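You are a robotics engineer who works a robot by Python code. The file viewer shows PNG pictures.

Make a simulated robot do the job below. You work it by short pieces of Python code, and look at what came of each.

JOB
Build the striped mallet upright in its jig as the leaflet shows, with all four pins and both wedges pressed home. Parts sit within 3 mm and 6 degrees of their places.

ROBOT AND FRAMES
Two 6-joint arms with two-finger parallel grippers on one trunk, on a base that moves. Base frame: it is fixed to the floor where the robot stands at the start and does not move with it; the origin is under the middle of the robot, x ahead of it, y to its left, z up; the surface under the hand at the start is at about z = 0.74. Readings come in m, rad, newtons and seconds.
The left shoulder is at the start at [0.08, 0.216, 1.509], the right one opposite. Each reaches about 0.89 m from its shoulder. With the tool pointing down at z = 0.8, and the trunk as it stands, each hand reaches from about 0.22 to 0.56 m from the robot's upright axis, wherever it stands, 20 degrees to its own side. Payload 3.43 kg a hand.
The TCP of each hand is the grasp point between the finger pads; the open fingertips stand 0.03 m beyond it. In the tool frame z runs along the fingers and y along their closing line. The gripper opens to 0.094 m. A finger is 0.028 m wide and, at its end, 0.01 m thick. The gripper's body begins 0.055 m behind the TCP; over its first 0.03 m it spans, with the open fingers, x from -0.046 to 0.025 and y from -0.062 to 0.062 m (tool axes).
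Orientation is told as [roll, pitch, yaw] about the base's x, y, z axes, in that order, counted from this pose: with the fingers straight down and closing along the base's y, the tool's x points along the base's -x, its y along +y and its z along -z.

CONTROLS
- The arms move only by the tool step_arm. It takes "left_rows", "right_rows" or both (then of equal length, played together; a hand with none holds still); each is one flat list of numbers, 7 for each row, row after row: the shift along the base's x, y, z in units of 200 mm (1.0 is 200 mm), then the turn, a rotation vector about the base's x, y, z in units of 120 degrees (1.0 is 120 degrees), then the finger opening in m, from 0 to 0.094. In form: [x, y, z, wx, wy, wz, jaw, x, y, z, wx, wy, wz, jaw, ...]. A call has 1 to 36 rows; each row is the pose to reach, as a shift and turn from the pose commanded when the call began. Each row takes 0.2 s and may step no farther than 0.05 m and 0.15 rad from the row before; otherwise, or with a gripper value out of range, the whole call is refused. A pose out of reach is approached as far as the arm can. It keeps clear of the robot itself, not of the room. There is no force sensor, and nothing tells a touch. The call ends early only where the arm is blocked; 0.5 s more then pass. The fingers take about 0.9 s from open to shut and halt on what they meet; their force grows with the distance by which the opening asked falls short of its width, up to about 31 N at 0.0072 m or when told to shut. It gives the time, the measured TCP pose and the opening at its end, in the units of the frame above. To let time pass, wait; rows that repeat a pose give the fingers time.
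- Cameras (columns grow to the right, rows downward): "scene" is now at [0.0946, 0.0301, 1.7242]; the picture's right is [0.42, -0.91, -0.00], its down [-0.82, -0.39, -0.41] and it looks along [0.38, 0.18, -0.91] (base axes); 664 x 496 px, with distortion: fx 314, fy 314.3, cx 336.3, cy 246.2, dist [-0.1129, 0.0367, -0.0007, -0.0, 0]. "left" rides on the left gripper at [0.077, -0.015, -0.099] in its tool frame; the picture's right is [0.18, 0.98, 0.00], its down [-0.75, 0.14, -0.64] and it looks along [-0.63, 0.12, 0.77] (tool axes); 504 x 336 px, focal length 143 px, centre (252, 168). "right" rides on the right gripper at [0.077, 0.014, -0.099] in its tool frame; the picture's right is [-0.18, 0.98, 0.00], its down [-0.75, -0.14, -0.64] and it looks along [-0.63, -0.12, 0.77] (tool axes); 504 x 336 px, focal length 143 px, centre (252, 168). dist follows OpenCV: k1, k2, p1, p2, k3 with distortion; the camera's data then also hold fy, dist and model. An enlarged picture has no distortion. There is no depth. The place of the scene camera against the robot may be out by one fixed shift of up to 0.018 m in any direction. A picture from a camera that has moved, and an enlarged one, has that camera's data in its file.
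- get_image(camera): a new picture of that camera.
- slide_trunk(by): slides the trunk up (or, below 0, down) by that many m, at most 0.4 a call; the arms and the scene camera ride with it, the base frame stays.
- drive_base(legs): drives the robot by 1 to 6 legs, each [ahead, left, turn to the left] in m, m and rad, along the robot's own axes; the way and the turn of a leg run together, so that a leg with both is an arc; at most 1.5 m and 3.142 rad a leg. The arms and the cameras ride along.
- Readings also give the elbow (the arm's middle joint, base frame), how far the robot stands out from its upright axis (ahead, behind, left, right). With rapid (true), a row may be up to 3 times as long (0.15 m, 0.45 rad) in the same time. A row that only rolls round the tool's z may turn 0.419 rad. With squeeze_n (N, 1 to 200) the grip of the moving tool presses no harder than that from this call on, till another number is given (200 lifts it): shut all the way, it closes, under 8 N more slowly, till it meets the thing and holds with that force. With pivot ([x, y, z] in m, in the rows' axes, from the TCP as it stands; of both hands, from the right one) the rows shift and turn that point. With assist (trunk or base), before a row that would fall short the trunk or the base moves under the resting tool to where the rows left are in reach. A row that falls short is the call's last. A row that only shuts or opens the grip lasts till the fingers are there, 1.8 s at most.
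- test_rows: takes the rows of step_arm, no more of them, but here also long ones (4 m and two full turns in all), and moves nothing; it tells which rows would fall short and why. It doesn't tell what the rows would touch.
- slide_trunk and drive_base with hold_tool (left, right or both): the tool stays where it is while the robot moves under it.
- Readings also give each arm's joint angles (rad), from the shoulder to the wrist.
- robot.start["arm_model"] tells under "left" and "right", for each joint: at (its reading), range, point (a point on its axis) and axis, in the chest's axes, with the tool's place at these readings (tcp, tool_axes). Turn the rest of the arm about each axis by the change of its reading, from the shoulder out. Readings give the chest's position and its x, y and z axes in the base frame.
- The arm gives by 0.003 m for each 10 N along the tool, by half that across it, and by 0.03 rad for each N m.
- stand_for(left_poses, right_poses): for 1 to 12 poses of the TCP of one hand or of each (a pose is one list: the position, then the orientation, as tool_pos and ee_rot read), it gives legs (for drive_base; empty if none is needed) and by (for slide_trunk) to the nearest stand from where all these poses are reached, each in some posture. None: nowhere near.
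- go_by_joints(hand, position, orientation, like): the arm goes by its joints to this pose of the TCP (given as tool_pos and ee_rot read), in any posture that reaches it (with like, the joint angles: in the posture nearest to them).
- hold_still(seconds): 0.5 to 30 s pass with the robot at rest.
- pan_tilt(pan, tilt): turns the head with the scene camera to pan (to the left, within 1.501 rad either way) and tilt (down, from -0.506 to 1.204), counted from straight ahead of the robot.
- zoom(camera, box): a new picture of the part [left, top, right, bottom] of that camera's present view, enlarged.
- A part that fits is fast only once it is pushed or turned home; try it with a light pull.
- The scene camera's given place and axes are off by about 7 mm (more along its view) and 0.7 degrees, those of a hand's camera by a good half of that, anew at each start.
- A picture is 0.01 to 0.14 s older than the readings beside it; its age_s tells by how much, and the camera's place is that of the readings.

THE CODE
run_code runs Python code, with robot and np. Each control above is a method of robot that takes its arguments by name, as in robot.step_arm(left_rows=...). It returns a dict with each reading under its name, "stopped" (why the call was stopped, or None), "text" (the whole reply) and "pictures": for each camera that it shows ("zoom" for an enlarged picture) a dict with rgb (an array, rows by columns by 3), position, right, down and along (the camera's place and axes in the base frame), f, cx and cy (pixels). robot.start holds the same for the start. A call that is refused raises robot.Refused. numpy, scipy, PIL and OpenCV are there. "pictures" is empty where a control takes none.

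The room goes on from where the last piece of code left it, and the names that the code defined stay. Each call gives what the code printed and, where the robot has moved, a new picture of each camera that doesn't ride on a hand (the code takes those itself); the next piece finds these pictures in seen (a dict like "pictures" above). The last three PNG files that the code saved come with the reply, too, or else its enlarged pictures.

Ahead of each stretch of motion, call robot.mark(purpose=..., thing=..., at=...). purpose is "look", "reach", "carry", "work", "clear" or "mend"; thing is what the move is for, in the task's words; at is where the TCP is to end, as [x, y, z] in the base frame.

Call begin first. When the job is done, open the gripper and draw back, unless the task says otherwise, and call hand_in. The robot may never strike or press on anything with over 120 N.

Request:
begin()

```text
The code runs in /workdir/runs/start0.
time: 0.0
left_tool_pos: [0.355, 0.5278, 1.0603]
left_ee_rot: [0.003, 0.0, -0.001]
left_finger_gap: 0.094
left_joint angles: [0.85, 0.218, 0.0, 1.794, 0.0, -2.011, -0.85]
left_elbow: [0.1556, 0.3027, 1.1643]
right_tool_pos: [0.5788, -0.3434, 1.0605]
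right_ee_rot: [0.0, 0.001, 0.0]
right_finger_gap: 0.0937
right_joint angles: [0.25, 0.48, 0.0, 1.4, 0.0, -1.88, -0.25]
right_elbow: [0.2728, -0.2645, 1.2021]
trunk travel left (down, up): [-0.84, 0.0]
robot x, y, heading: [-0.002, -0.0003, -0.0]
stands out: [0.624, 0.332, 0.592, 0.405]
chest position: [-0.0004, 0.0002, 1.5085]
chest axes: [[1.0, 0.0, -0.0002], [0.0, 1.0, 0.0], [0.0002, 0.0, 1.0]]
head pan, tilt: [0.436, 1.143]
at 0 s; pictures: scene
```

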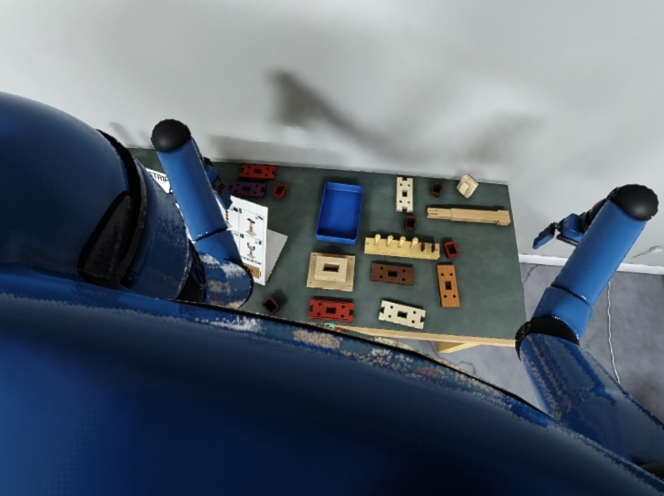

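```python
import numpy as np
from PIL import Image
print(robot.start.keys())
print(robot.start['text'])
print(robot.start['arm_model'])
r=robot.zoom(camera='scene',box=[290,160,530,340])
Image.fromarray(r['pictures']['zoom']['rgb']).save('z1.png')
print({k:v for k,v in r['pictures']['zoom'].items() if k!='rgb'})
for c in ['left','right']:
    r=robot.get_image(camera=c)
    Image.fromarray(r['pictures'][c]['rgb']).resize((1008,672),Image.LANCZOS).save(c+'.png')
    print({k:v for k,v in r['pictures'][c].items() if k!='rgb'})
```

```text
dict_keys(['stopped', 'text', 'time', 'left_tool_pos', 'left_ee_rot', 'left_finger_gap', 'left_joint angles', 'left_elbow', 'right_tool_pos', 'right_ee_rot', 'right_finger_gap', 'right_joint angles', 'right_elbow', 'trunk travel left (down, up)', 'robot x, y, heading', 'stands out', 'chest position', 'chest axes', 'head pan, tilt', 'pictures', 'arm_model'])
time: 0.0
left_tool_pos: [0.355, 0.5278, 1.0603]
left_ee_rot: [0.003, 0.0, -0.001]
left_finger_gap: 0.094
left_joint angles: [0.85, 0.218, 0.0, 1.794, 0.0, -2.011, -0.85]
left_elbow: [0.1556, 0.3027, 1.1643]
right_tool_pos: [0.5788, -0.3434, 1.0605]
right_ee_rot: [0.0, 0.001, 0.0]
right_finger_gap: 0.0937
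right_joint angles: [0.25, 0.48, 0.0, 1.4, 0.0, -1.88, -0.25]
right_elbow: [0.2728, -0.2645, 1.2021]
trunk travel left (down, up): [-0.84, 0.0]
robot x, y, heading: [-0.002, -0.0003, -0.0]
stands out: [0.624, 0.332, 0.592, 0.405]
chest position: [-0.0004, 0.0002, 1.5085]
chest axes: [[1.0, 0.0, -0.0002], [0.0, 1.0, 0.0], [0.0002, 0.0, 1.0]]
head pan, tilt: [0.436, 1.143]
{'left': {'at': [0.85015, 0.21834, 0.0, 1.79437, 0.0, -2.0101, -0.85015], 'range': [[-1.8675, 1.8675], [-1.15192, 2.16421], [0.0, 0.0], [0.03491, 2.56563], [-2.86234, 2.86234], [-2.00713, 2.00713], [-3.00197, 3.00197]], 'point': [[0.0796, 0.2156, 0.1021], [0.0797, 0.2156, 0.0002], [0.0952, 0.2333, -0.1059], [0.1554, 0.3017, -0.3456], [0.2265, 0.3827, -0.3355], [0.3552, 0.5293, -0.2431], [0.3554, 0.5295, -0.3131]], 'axis': [[-0.0002, 0.0, 1.0], [0.7514, -0.6599, 0.0001], [0.0, 0.0, 0.0], [0.7514, -0.6599, 0.0001], [-0.5964, -0.6791, -0.4279], [0.7514, -0.6599, 0.0001], [-0.002, -0.0021, 1.0]], 'slides': [False, False, False, False, False, False, False], 'tcp': [0.3556, 0.5297, -0.4481], 'tool_axes': [[-1.0, 0.0, -0.002], [0.0, 1.0, 0.0021], [0.002, 0.0021, -1.0]]}, 'right': {'at': [0.25011, 0.47962, 0.0, 1.39975, 0.0, -1.8792, -0.24993], 'range': [[-1.8675, 1.8675], [-1.15192, 2.16421], [0.0, 0.0], [0.03491, 2.56563], [-2.86234, 2.86234], [-2.00713, 2.00713], [-3.00197, 3.00197]], 'point': [[0.0796, -0.2157, 0.1021], [0.0797, -0.2157, 0.0002], [0.1283, -0.2281, -0.0962], [0.2736, -0.2652, -0.3042], [0.3783, -0.2919, -0.3086], [0.5776, -0.3428, -0.243], [0.5776, -0.3428, -0.313]], 'axis': [[0.0002, 0.0, -1.0], [-0.2474, -0.9689, -0.0001], [0.0, 0.0, 0.0], [-0.2474, -0.9689, -0.0001], [0.9231, -0.2358, 0.3038], [-0.2474, -0.9689, 0.0], [0.0003, 0.0, -1.0]], 'slides': [False, False, False, False, False, False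, False], 'tcp': [0.5777, -0.3428, -0.448], 'tool_axes': [[-1.0, 0.0001, -0.0003], [0.0001, 1.0, 0.0], [0.0003, 0.0, -1.0]]}}
{'position': array([0.0946, 0.0301, 1.7242]), 'right': array([ 4.232e-01, -9.060e-01, -1.000e-04]), 'down': array([-0.8247, -0.3852, -0.4141]), 'along': array([ 0.3752,  0.1753, -0.9102]), 'f': 827.4, 'cx': 125.4, 'cy': 237.7, 'age_s': 0.039}
{'position': array([0.2783, 0.5143, 1.1605]), 'right': array([-0.1828,  0.9831,  0.0019]), 'down': array([0.7531, 0.1388, 0.6432]), 'along': array([ 0.632 ,  0.119 , -0.7658]), 'f': 143.3, 'cx': 252.0, 'cy': 168.0, 'age_s': 0.033}
{'position': array([ 0.501 , -0.3278,  1.1588]), 'right': array([ 0.1825,  0.9832, -0.0017]), 'down': array([ 0.7534, -0.1388,  0.6427]), 'along': array([ 0.6317, -0.1185, -0.7661]), 'f': 143.3, 'cx': 252.0, 'cy': 168.0, 'age_s': 0.025}
at 0 s; pictures: z1.png, left.png, right.png
```

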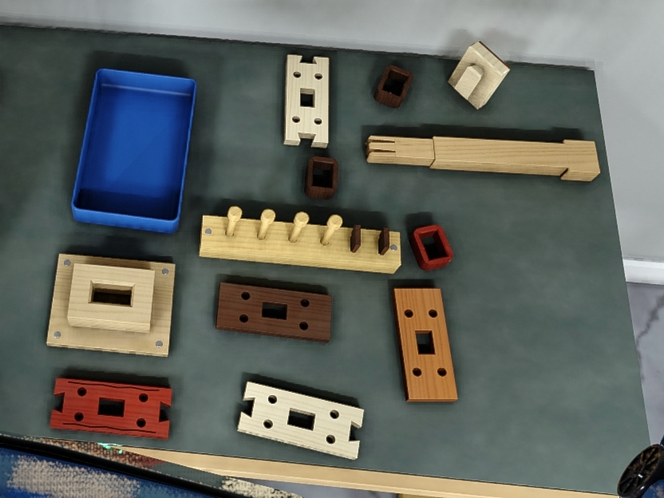

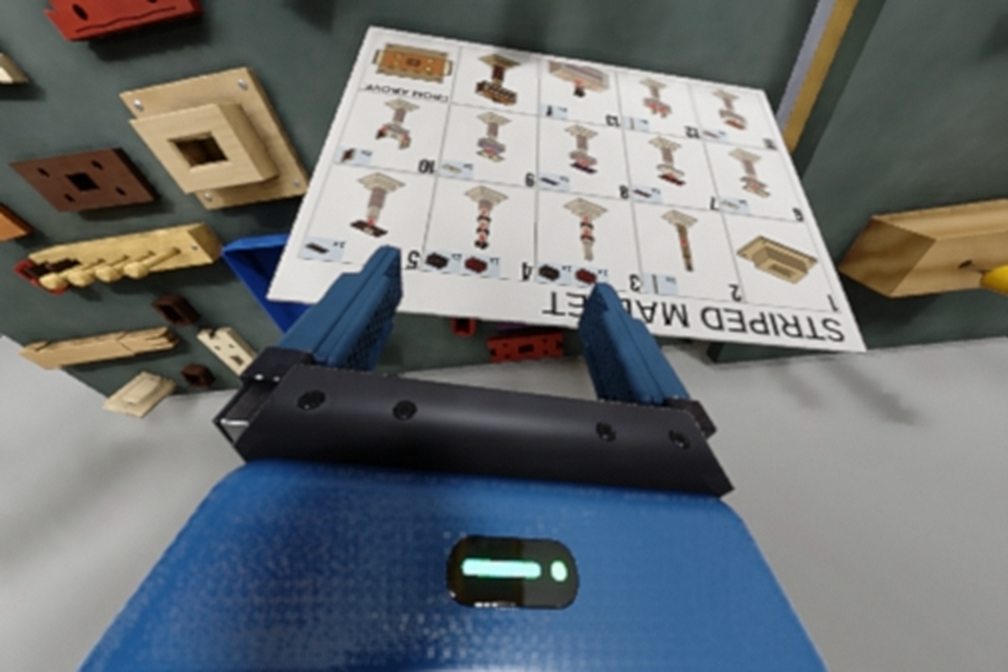

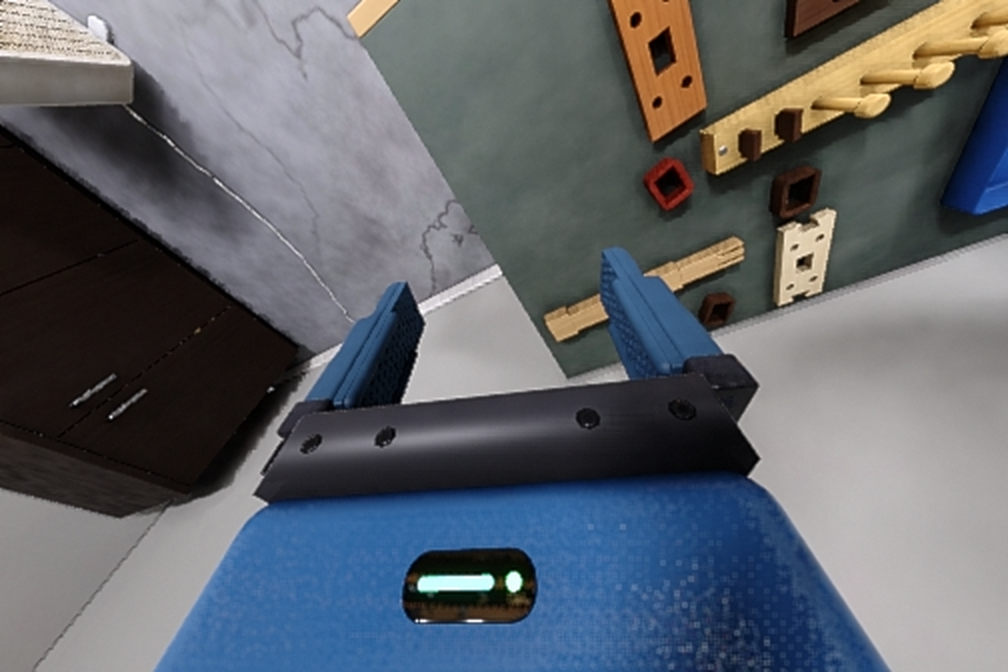

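```python
def zoom(cam,box,name=None,rot=False):
    r=robot.zoom(camera=cam,box=box); p=r['pictures']['zoom']
    im=Image.fromarray(p['rgb'])
    if rot: im=im.rotate(180)
    if name: im.resize((im.width*2,im.height*2),Image.LANCZOS).save(name)
    return p
p=zoom('left',[330,80,420,150],'a.png',True);print(p['rgb'].shape,p['f'])
p=zoom('left',[250,80,340,150],'b.png',True)
p=zoom('left',[180,80,270,150],'c.png',True)
```

```text
(336, 504, 3) 688.0
at 0 s; pictures: a.png, b.png, c.png
```

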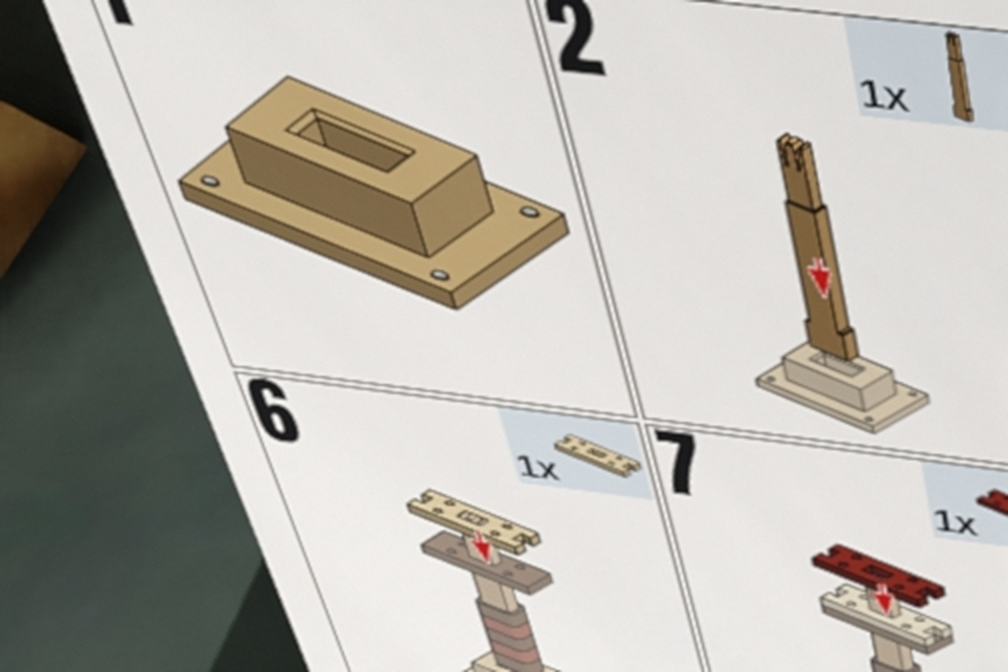

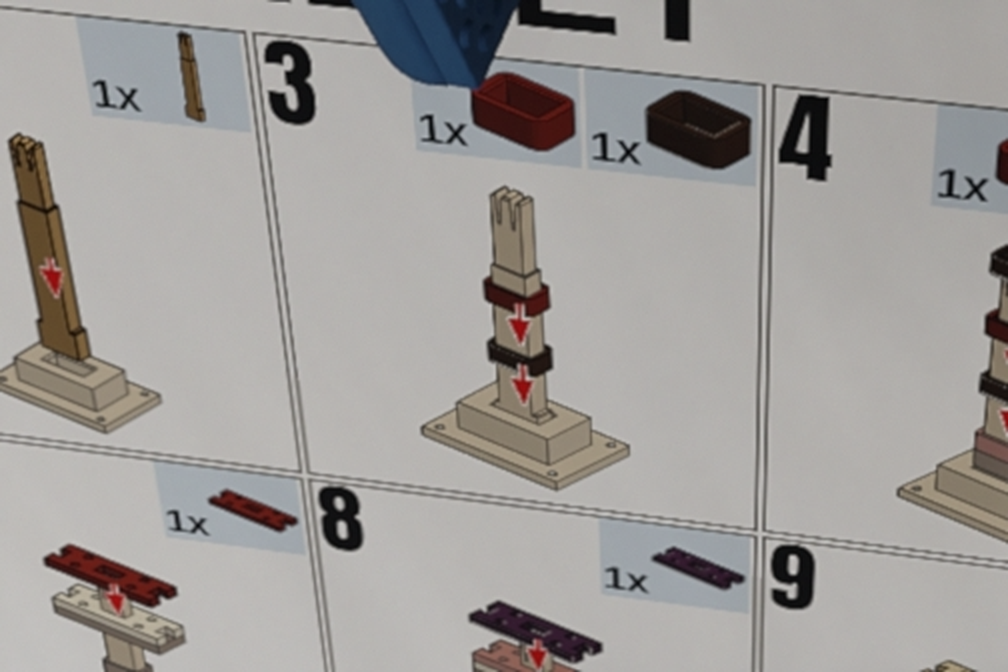

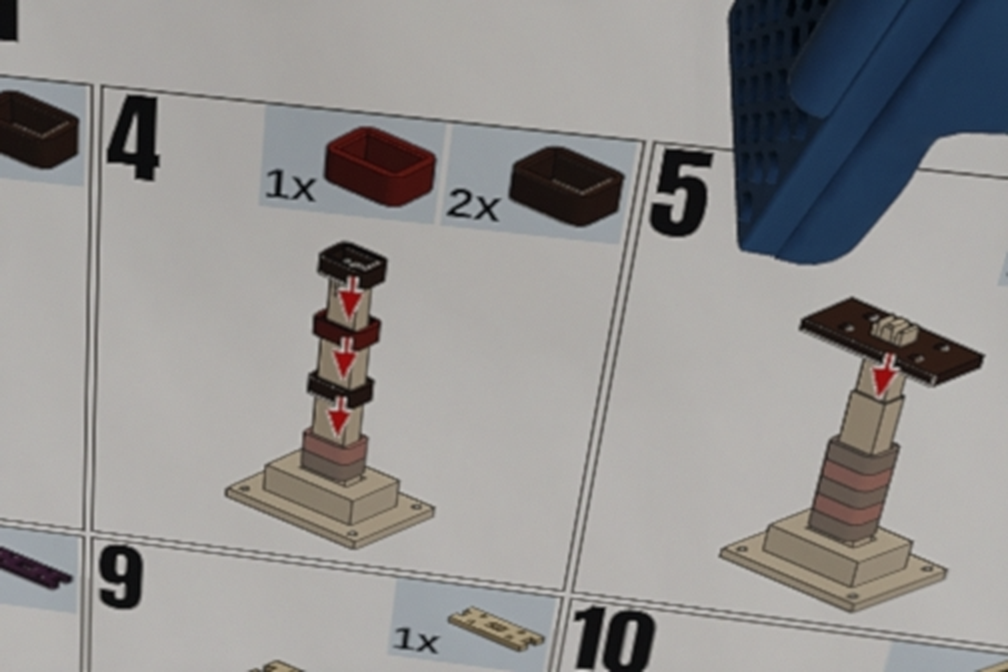

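```python
p=zoom('left',[320,55,404,111],'a.png',True)
p=zoom('left',[245,50,329,106],'b.png',True)
p=zoom('left',[150,55,234,111],'c.png',True)
```

```text
at 0 s; pictures: a.png, b.png, c.png
```

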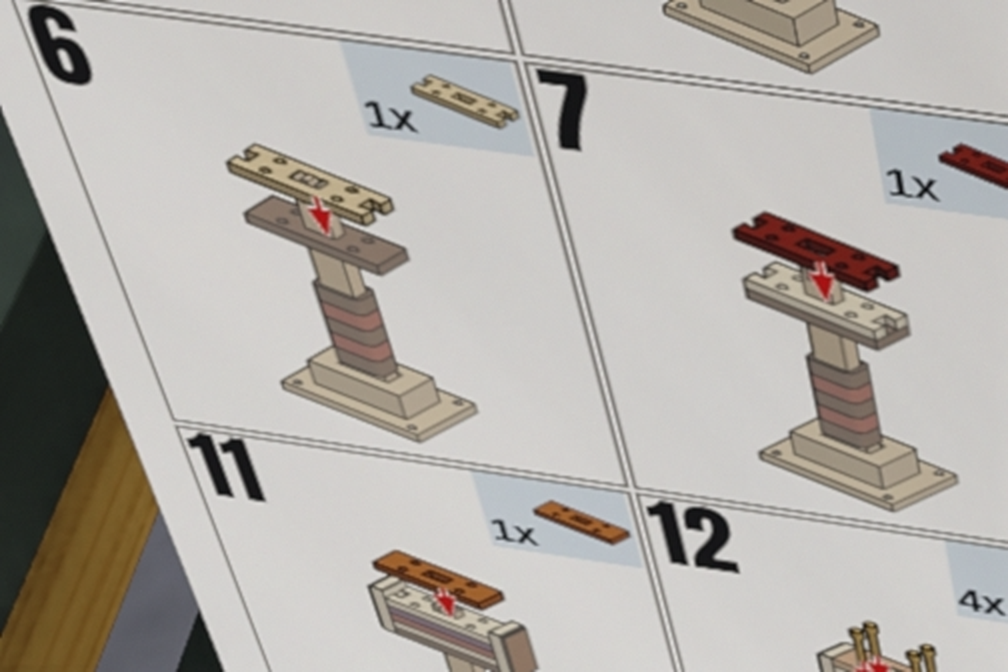

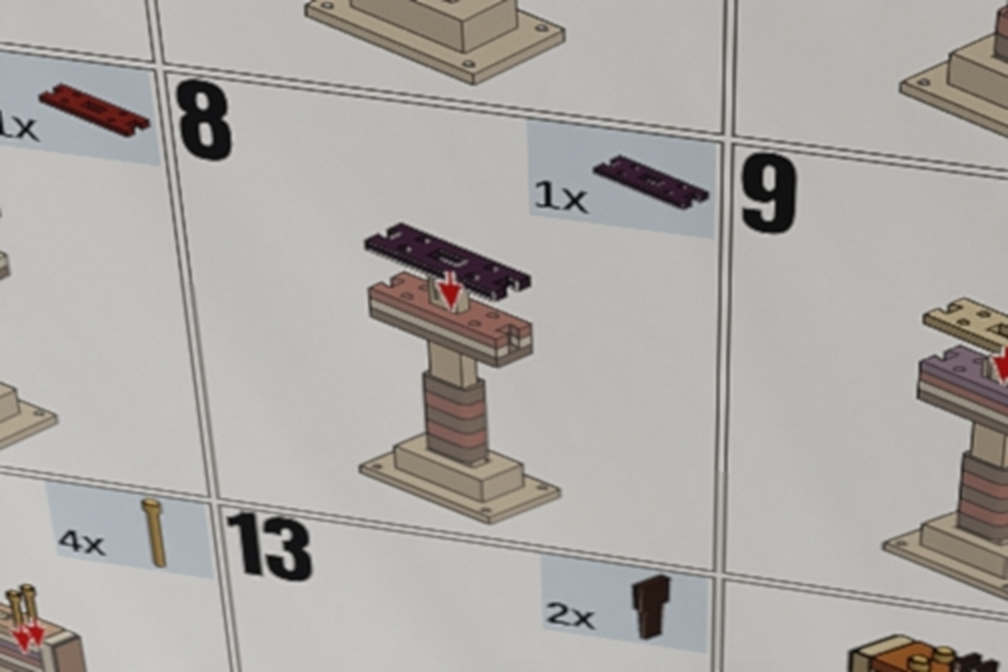

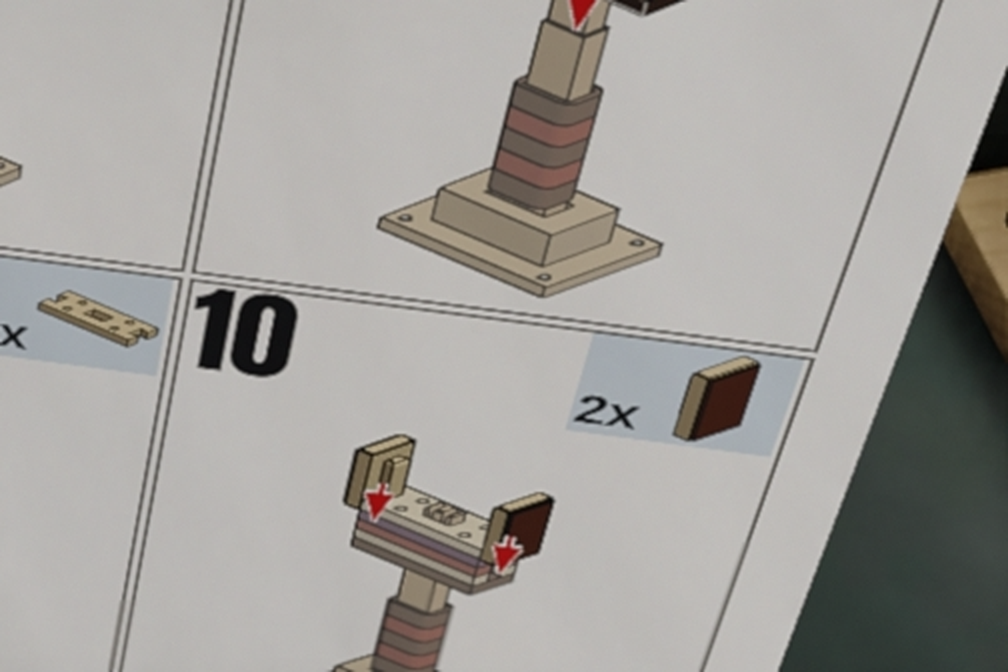

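```python
p=zoom('left',[305,25,389,81],'a.png',True)
p=zoom('left',[240,15,324,71],'b.png',True)
p=zoom('left',[175,10,259,66],'c.png',True)
```

```text
at 0 s; pictures: a.png, b.png, c.png
```

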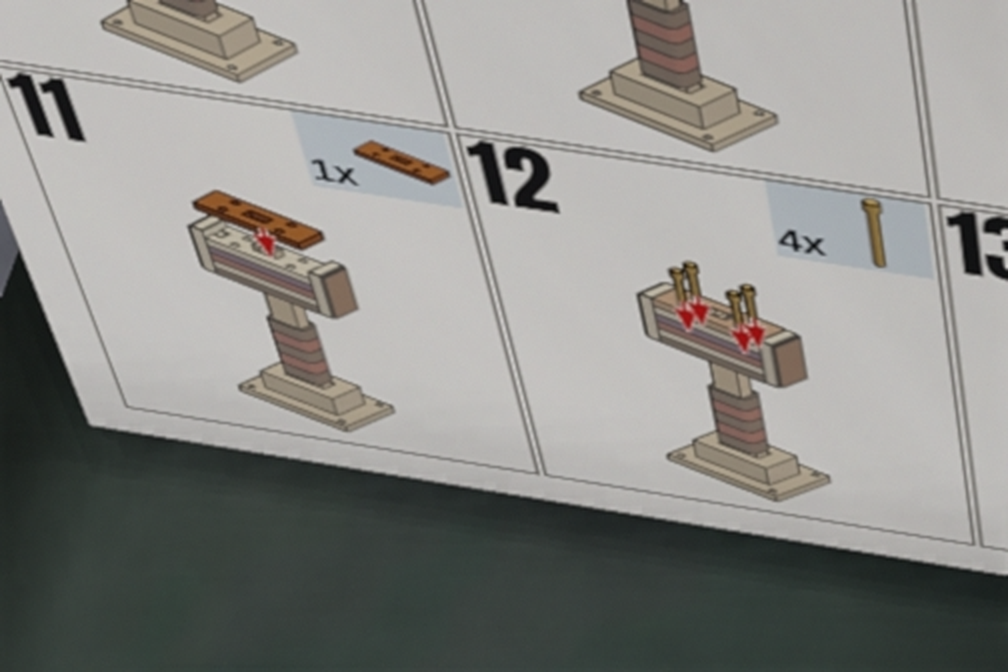

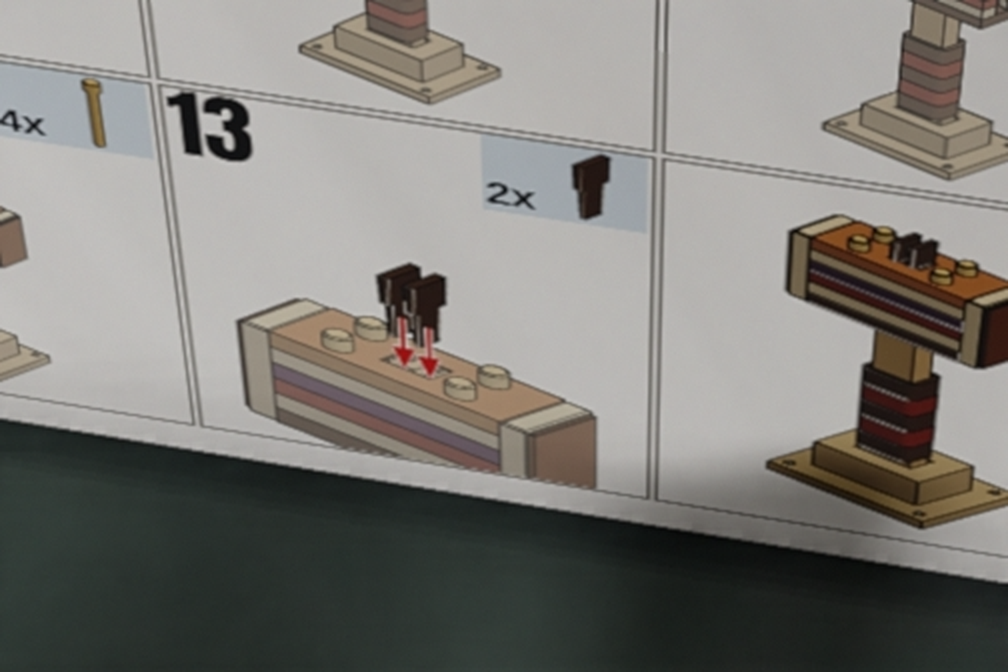

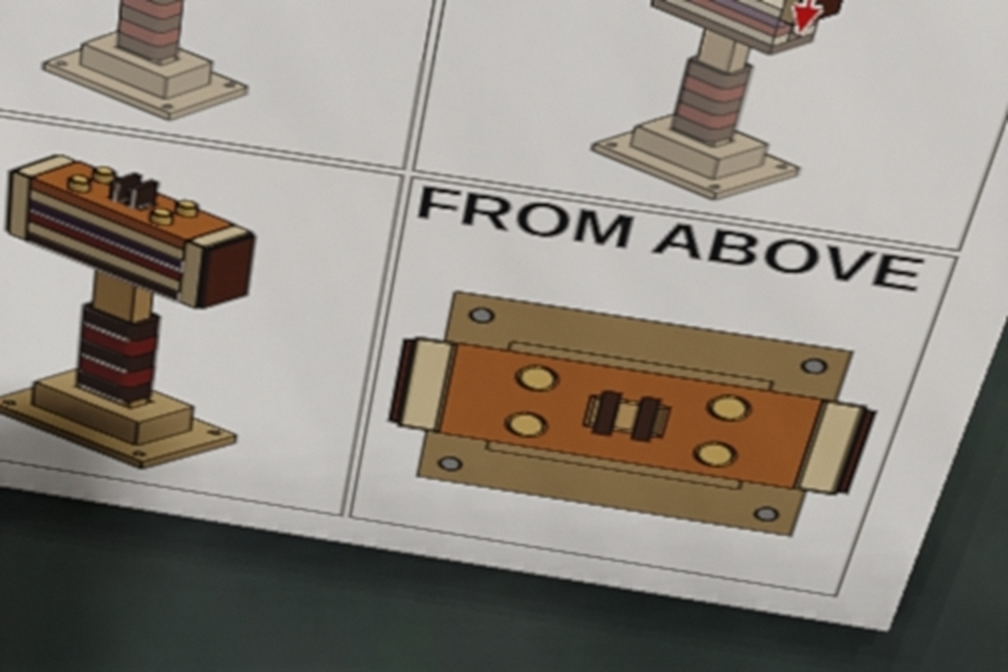

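```python
p=zoom('left',[135,95,219,151],'a.png',True)
p=zoom('left',[205,48,289,104],'b.png',True)
p=zoom('scene',[200,140,330,330],'c.png')
```

```text
at 0 s; pictures: a.png, b.png, c.png
```

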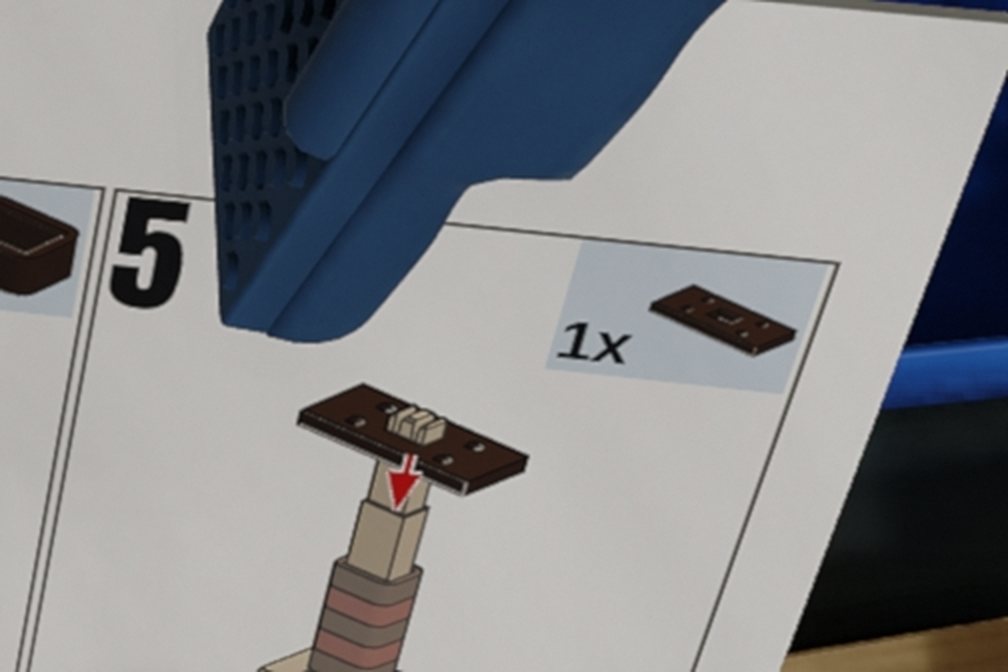

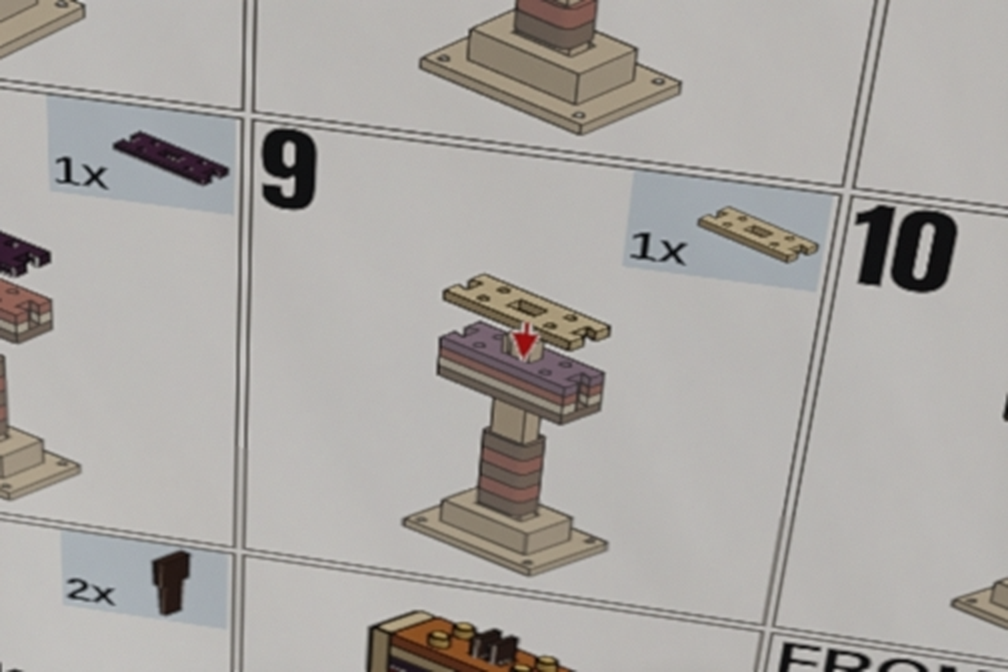

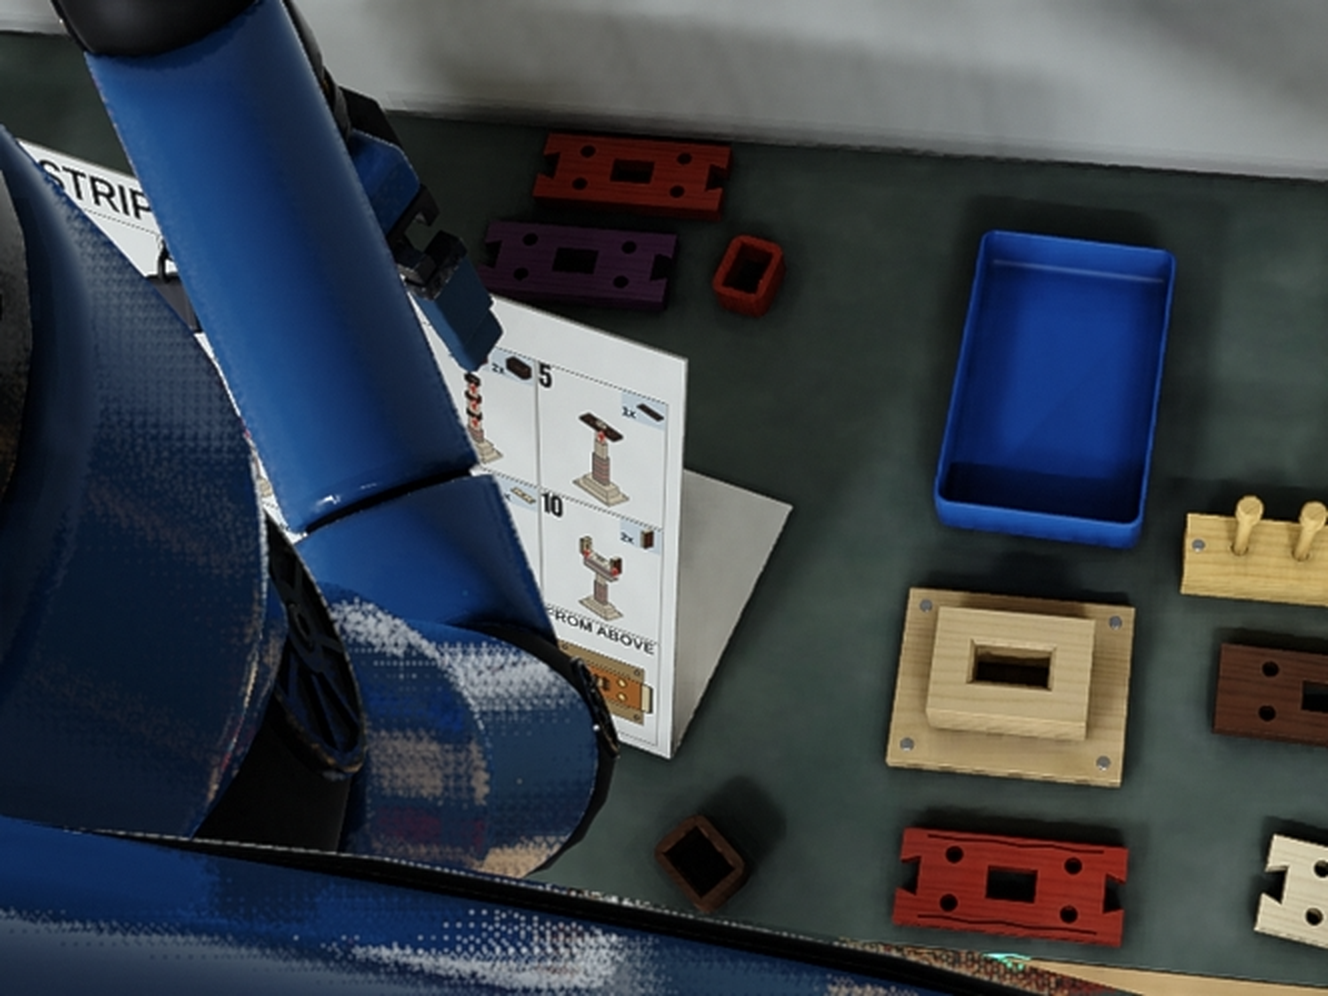

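```python
p=zoom('scene',[410,160,521,243],'a.png')
p=zoom('scene',[355,215,466,298],'b.png')
p=zoom('scene',[255,245,366,328],'c.png')
```

```text
at 0 s; pictures: a.png, b.png, c.png
```

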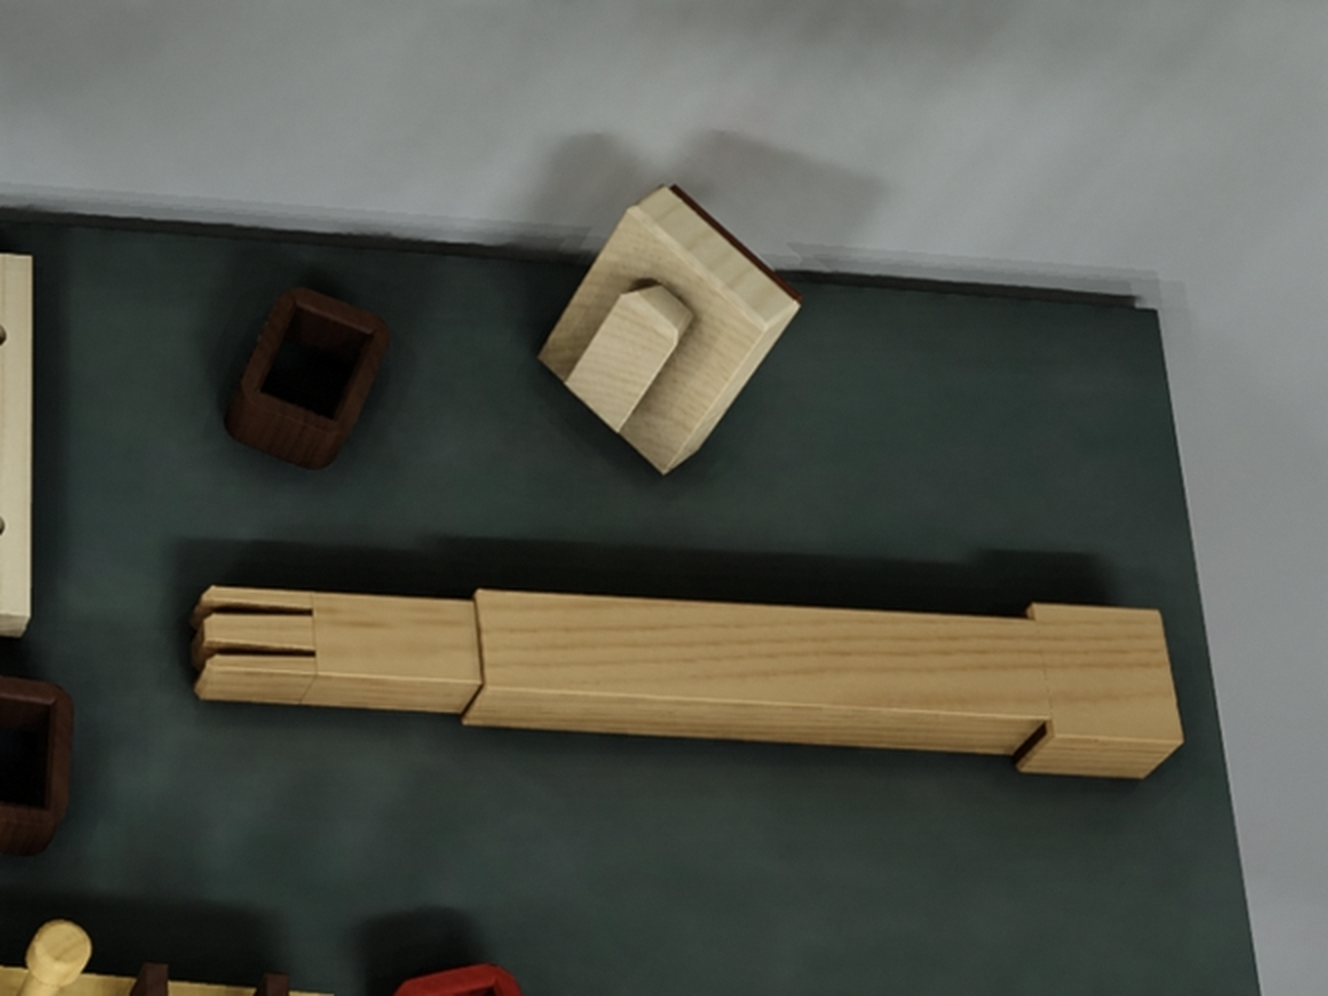

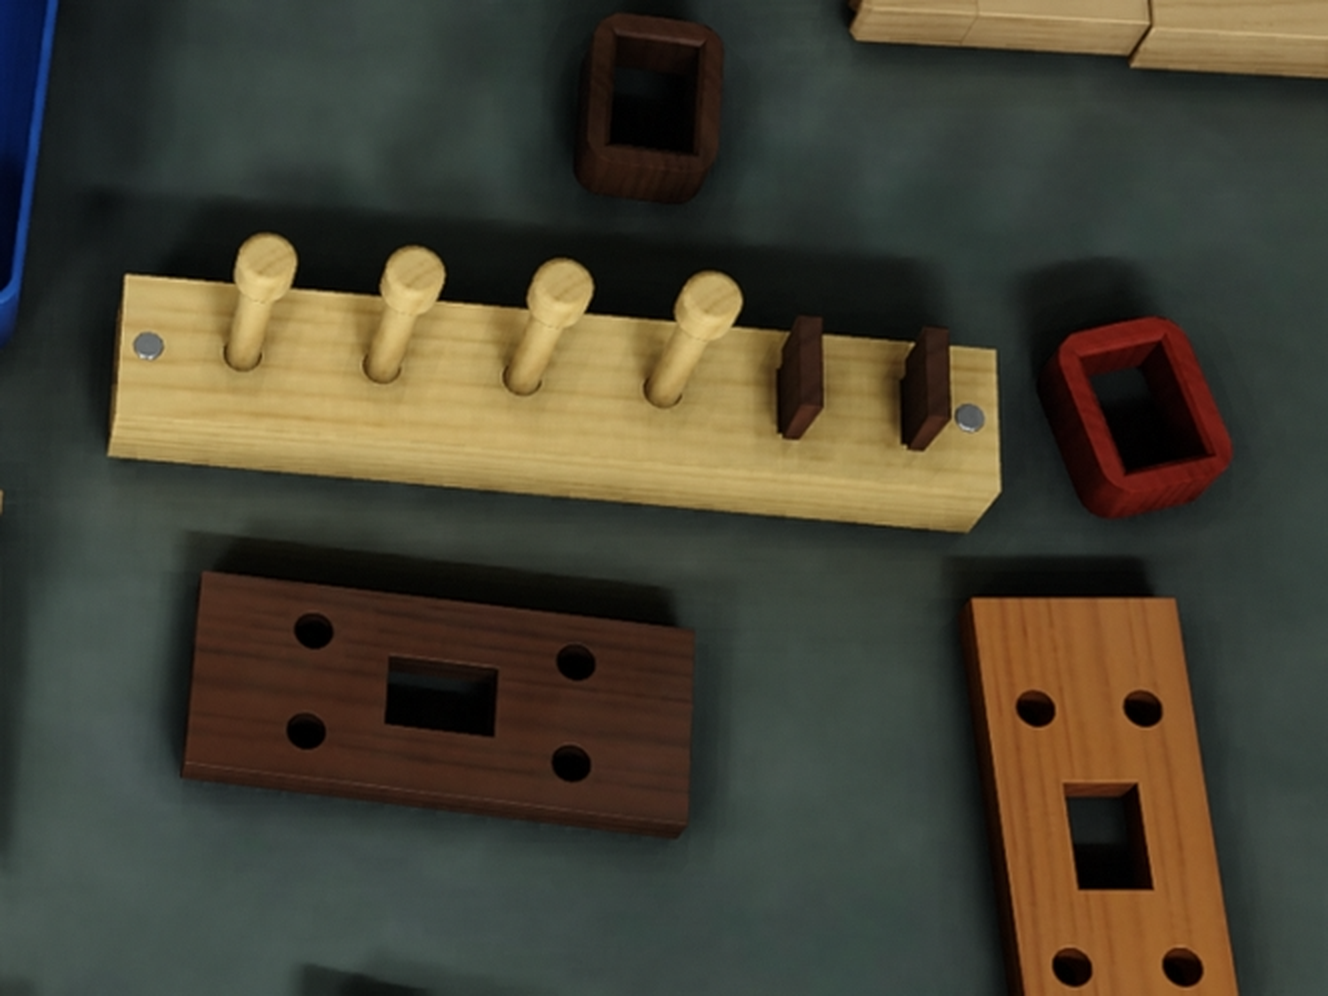

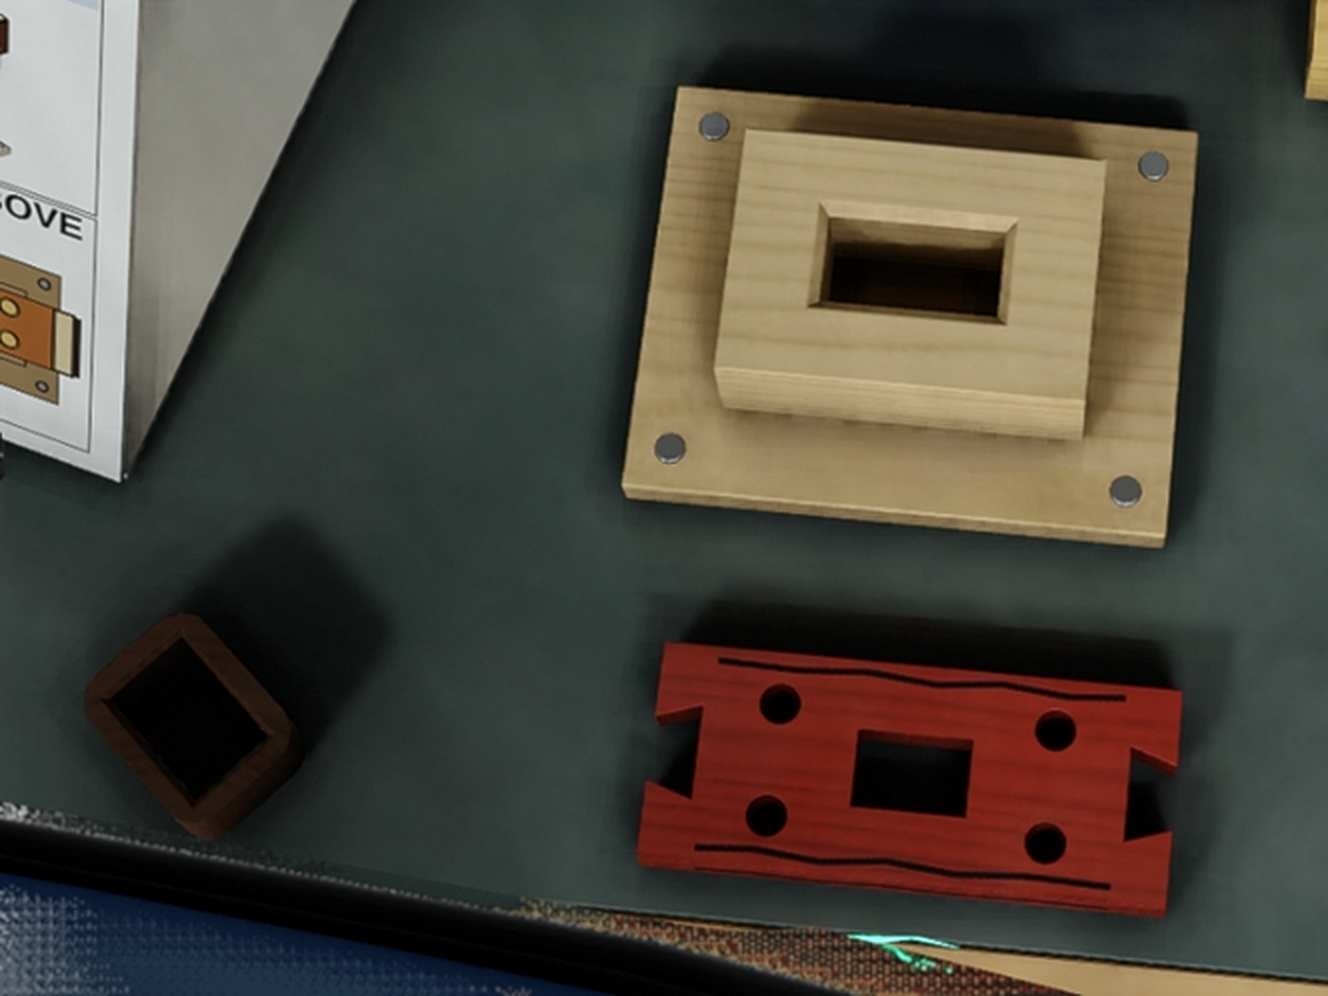

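```python
import cv2, pickle
from scipy.spatial.transform import Rotation as Rot
def camR(p):
    R=np.array([p['right'],p['down'],p['along']],float).T
    U,_,Vt=np.linalg.svd(R); return U@Vt
def proj(p,X):
    X=np.asarray(X,float); q=(X-p['position'])@camR(p)
    return np.stack([p['f']*q[...,0]/q[...,2]+p['cx'],p['f']*q[...,1]/q[...,2]+p['cy']],-1)
def ray(p,uv):
    uv=np.asarray(uv,float)
    d=np.stack([(uv[...,0]-p['cx'])/p['f'],(uv[...,1]-p['cy'])/p['f'],np.ones(uv.shape[:-1])],-1)@camR(p).T
    return d/np.linalg.norm(d,axis=-1,keepdims=True)
def onz(p,uv,z):
    d=ray(p,uv); t=(z-p['position'][2])/d[...,2]
    return p['position']+d*t[...,None]
def ortho(p,z,x0,x1,y0,y1,res):
    xs=np.arange(x1,x0,-res); ys=np.arange(y1,y0,-res)
    X,Y=np.meshgrid(xs,ys,indexing='ij')
    uv=proj(p,np.stack([X,Y,np.full_like(X,z)],-1)).astype(np.float32)
    return cv2.remap(p['rgb'],uv[...,0],uv[...,1],cv2.INTER_CUBIC)
def grid(im,x0,x1,y0,y1,res,step):
    im=im.copy()
    for x in np.arange(np.ceil(x0/step)*step,x1,step):
        r=int(round((x1-x)/res)); cv2.line(im,(0,r),(im.shape[1],r),(0,255,255),1); cv2.putText(im,'%.3f'%x,(2,r-2),0,0.45,(255,255,0),1)
    for y in np.arange(np.ceil(y0/step)*step,y1,step):
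        c=int(round((y1-y)/res)); cv2.line(im,(c,0),(c,im.shape[0]),(0,255,255),1); cv2.putText(im,'%.3f'%y,(c+2,12),0,0.45,(255,255,0),1)
    return im
pall=zoom('scene',[110,90,550,400])
b=(0.1,0.9,-0.45,0.9,0.001)
Image.fromarray(grid(ortho(pall,0.75,*b),*b,0.1)).save('a.png')
p=zoom('left',[380,0,504,190],'b.png',True)
p=zoom('left',[190,140,330,200],'c.png',True)
```

```text
at 0 s; pictures: a.png, b.png, c.png
```

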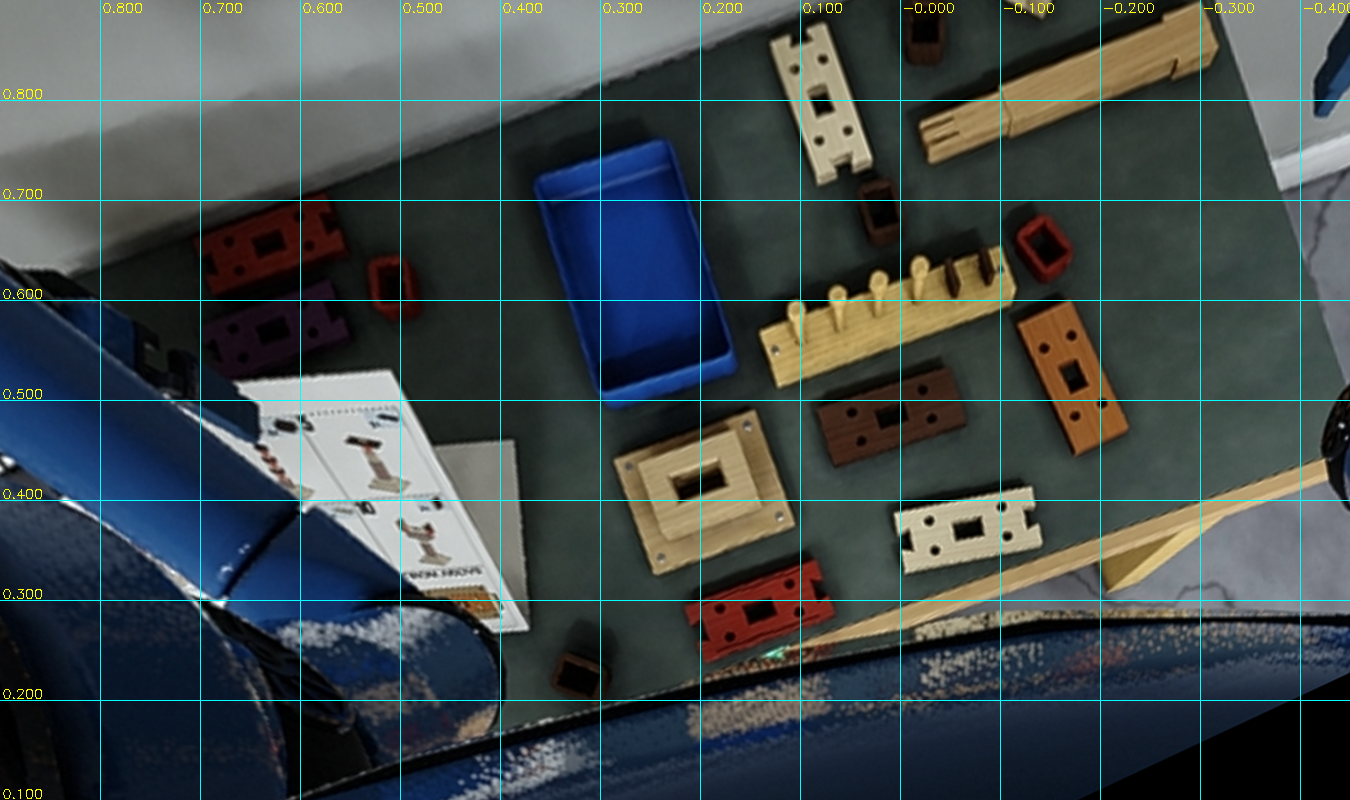

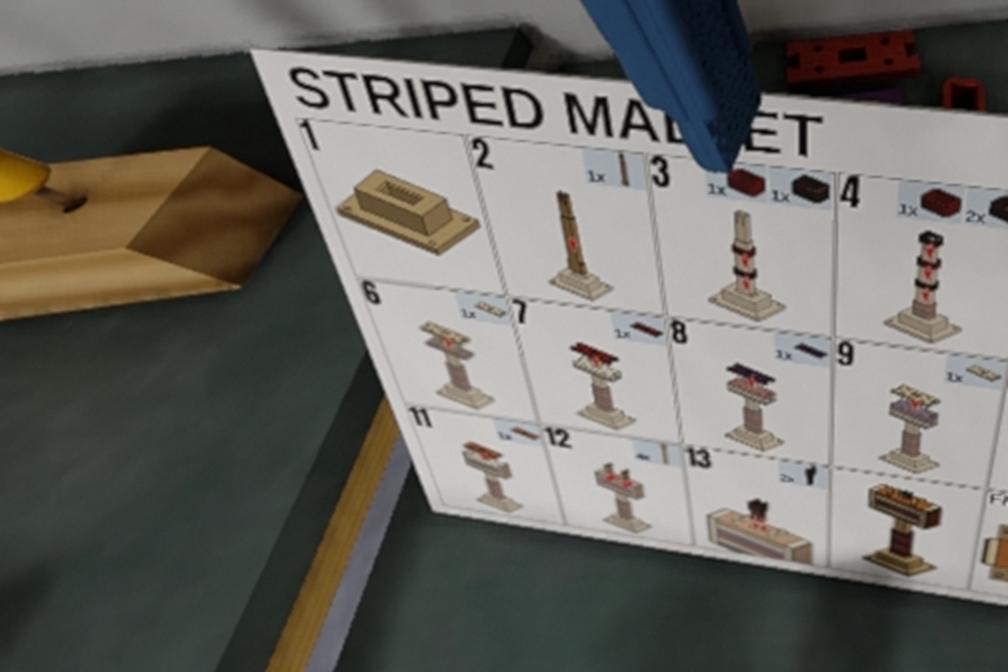

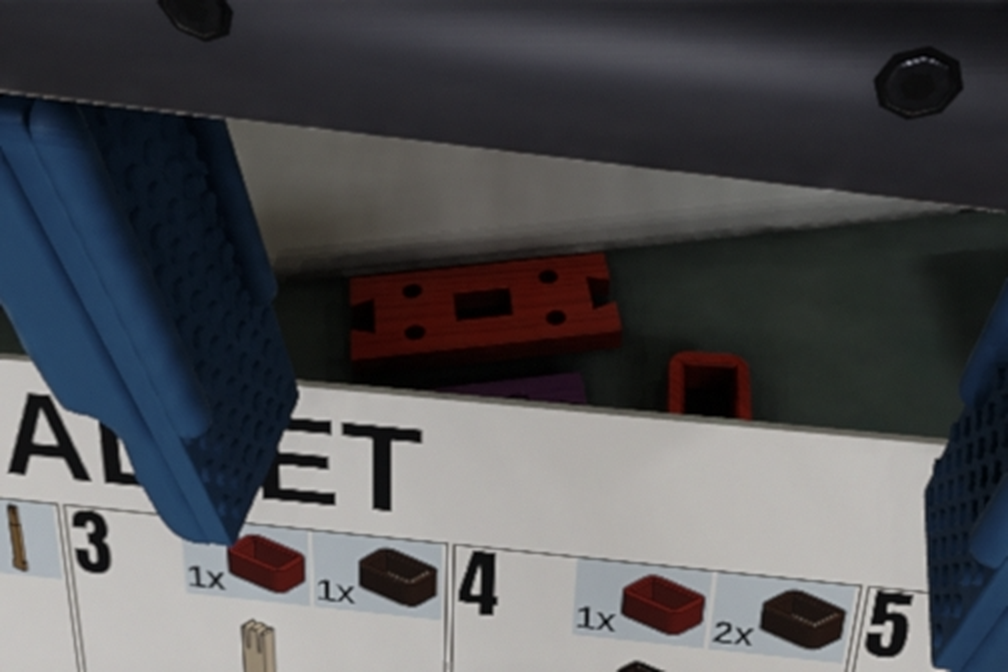

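```python
SIZE={'scene':(664,496),'left':(504,336),'right':(504,336)}
def mosaic(cam,box,k=6.0):
    W,H=SIZE[cam]; w,h=W/k,H/k
    l,t,r,b=box
    nx=max(1,int(np.ceil((r-l-w)/(w*0.8)))+1); ny=max(1,int(np.ceil((b-t-h)/(h*0.8)))+1)
    tiles=[]
    for x in (np.linspace(l,r-w,nx) if nx>1 else [(l+r-w)/2]):
        for y in (np.linspace(t,b-h,ny) if ny>1 else [(t+b-h)/2]):
            x0=min(max(x,0),W-w); y0=min(max(y,0),H-h)
            tiles.append(robot.zoom(camera=cam,box=[float(x0),float(y0),float(x0+w),float(y0+h)])['pictures']['zoom'])
    return tiles
t0=mosaic('scene',[300,240,411,323])
for t in t0: print({k:v for k,v in t.items() if k!='rgb'})
r=robot.get_image(camera='scene'); print(r['text']); print({k:v for k,v in r['pictures']['scene'].items() if k!='rgb'})
print({k:v for k,v in r.items() if k not in('pictures','text')})
print([m for m in dir(robot) if not m.startswith('_')])
pl=robot.get_image(camera='left')['pictures']['left']
b=(-0.1,0.9,-0.1,1.1,0.001)
Image.fromarray(grid(ortho(pl,0.75,*b),*b,0.1)).save('a.png')
Image.fromarray(r['pictures']['scene']['rgb']).resize((1328,992),Image.LANCZOS).save('b.png')
p=zoom('scene',[520,180,664,288],'c.png')
```

```text
{'position': array([0.0946, 0.0301, 1.7242]), 'right': array([ 4.232e-01, -9.060e-01, -1.000e-04]), 'down': array([-0.8247, -0.3852, -0.4141]), 'along': array([ 0.3752,  0.1753, -0.9102]), 'f': 1861.2, 'cx': 217.2, 'cy': 37.7, 'age_s': 0.039}
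{'position': array([0.0946, 0.0301, 1.7242]), 'right': array([ 4.232e-01, -9.060e-01, -1.000e-04]), 'down': array([-0.8247, -0.3852, -0.4141]), 'along': array([ 0.3752,  0.1753, -0.9102]), 'f': 1861.2, 'cx': 217.2, 'cy': 35.8, 'age_s': 0.039}
{'position': array([0.0946, 0.0301, 1.7242]), 'right': array([ 4.232e-01, -9.060e-01, -1.000e-04]), 'down': array([-0.8247, -0.3852, -0.4141]), 'along': array([ 0.3752,  0.1753, -0.9102]), 'f': 1861.2, 'cx': 215.1, 'cy': 37.7, 'age_s': 0.039}
{'position': array([0.0946, 0.0301, 1.7242]), 'right': array([ 4.232e-01, -9.060e-01, -1.000e-04]), 'down': array([-0.8247, -0.3852, -0.4141]), 'along': array([ 0.3752,  0.1753, -0.9102]), 'f': 1861.2, 'cx': 215.1, 'cy': 35.8, 'age_s': 0.039}
taken
{'position': array([0.0946, 0.0301, 1.7242]), 'right': array([ 4.232e-01, -9.060e-01, -1.000e-04]), 'down': array([-0.8247, -0.3852, -0.4141]), 'along': array([ 0.3752,  0.1753, -0.9102]), 'f': 314.0, 'cx': 336.3, 'cy': 246.2, 'fy': 314.3, 'dist': array([-0.1129,  0.0367, -0.0007, -0.    ,  0.    ]), 'model': 'radial', 'age_s': 0.039}
{'stopped': None, 'taken': ''}
['Refused', 'start']
at 0 s; pictures: a.png, b.png, c.png
```

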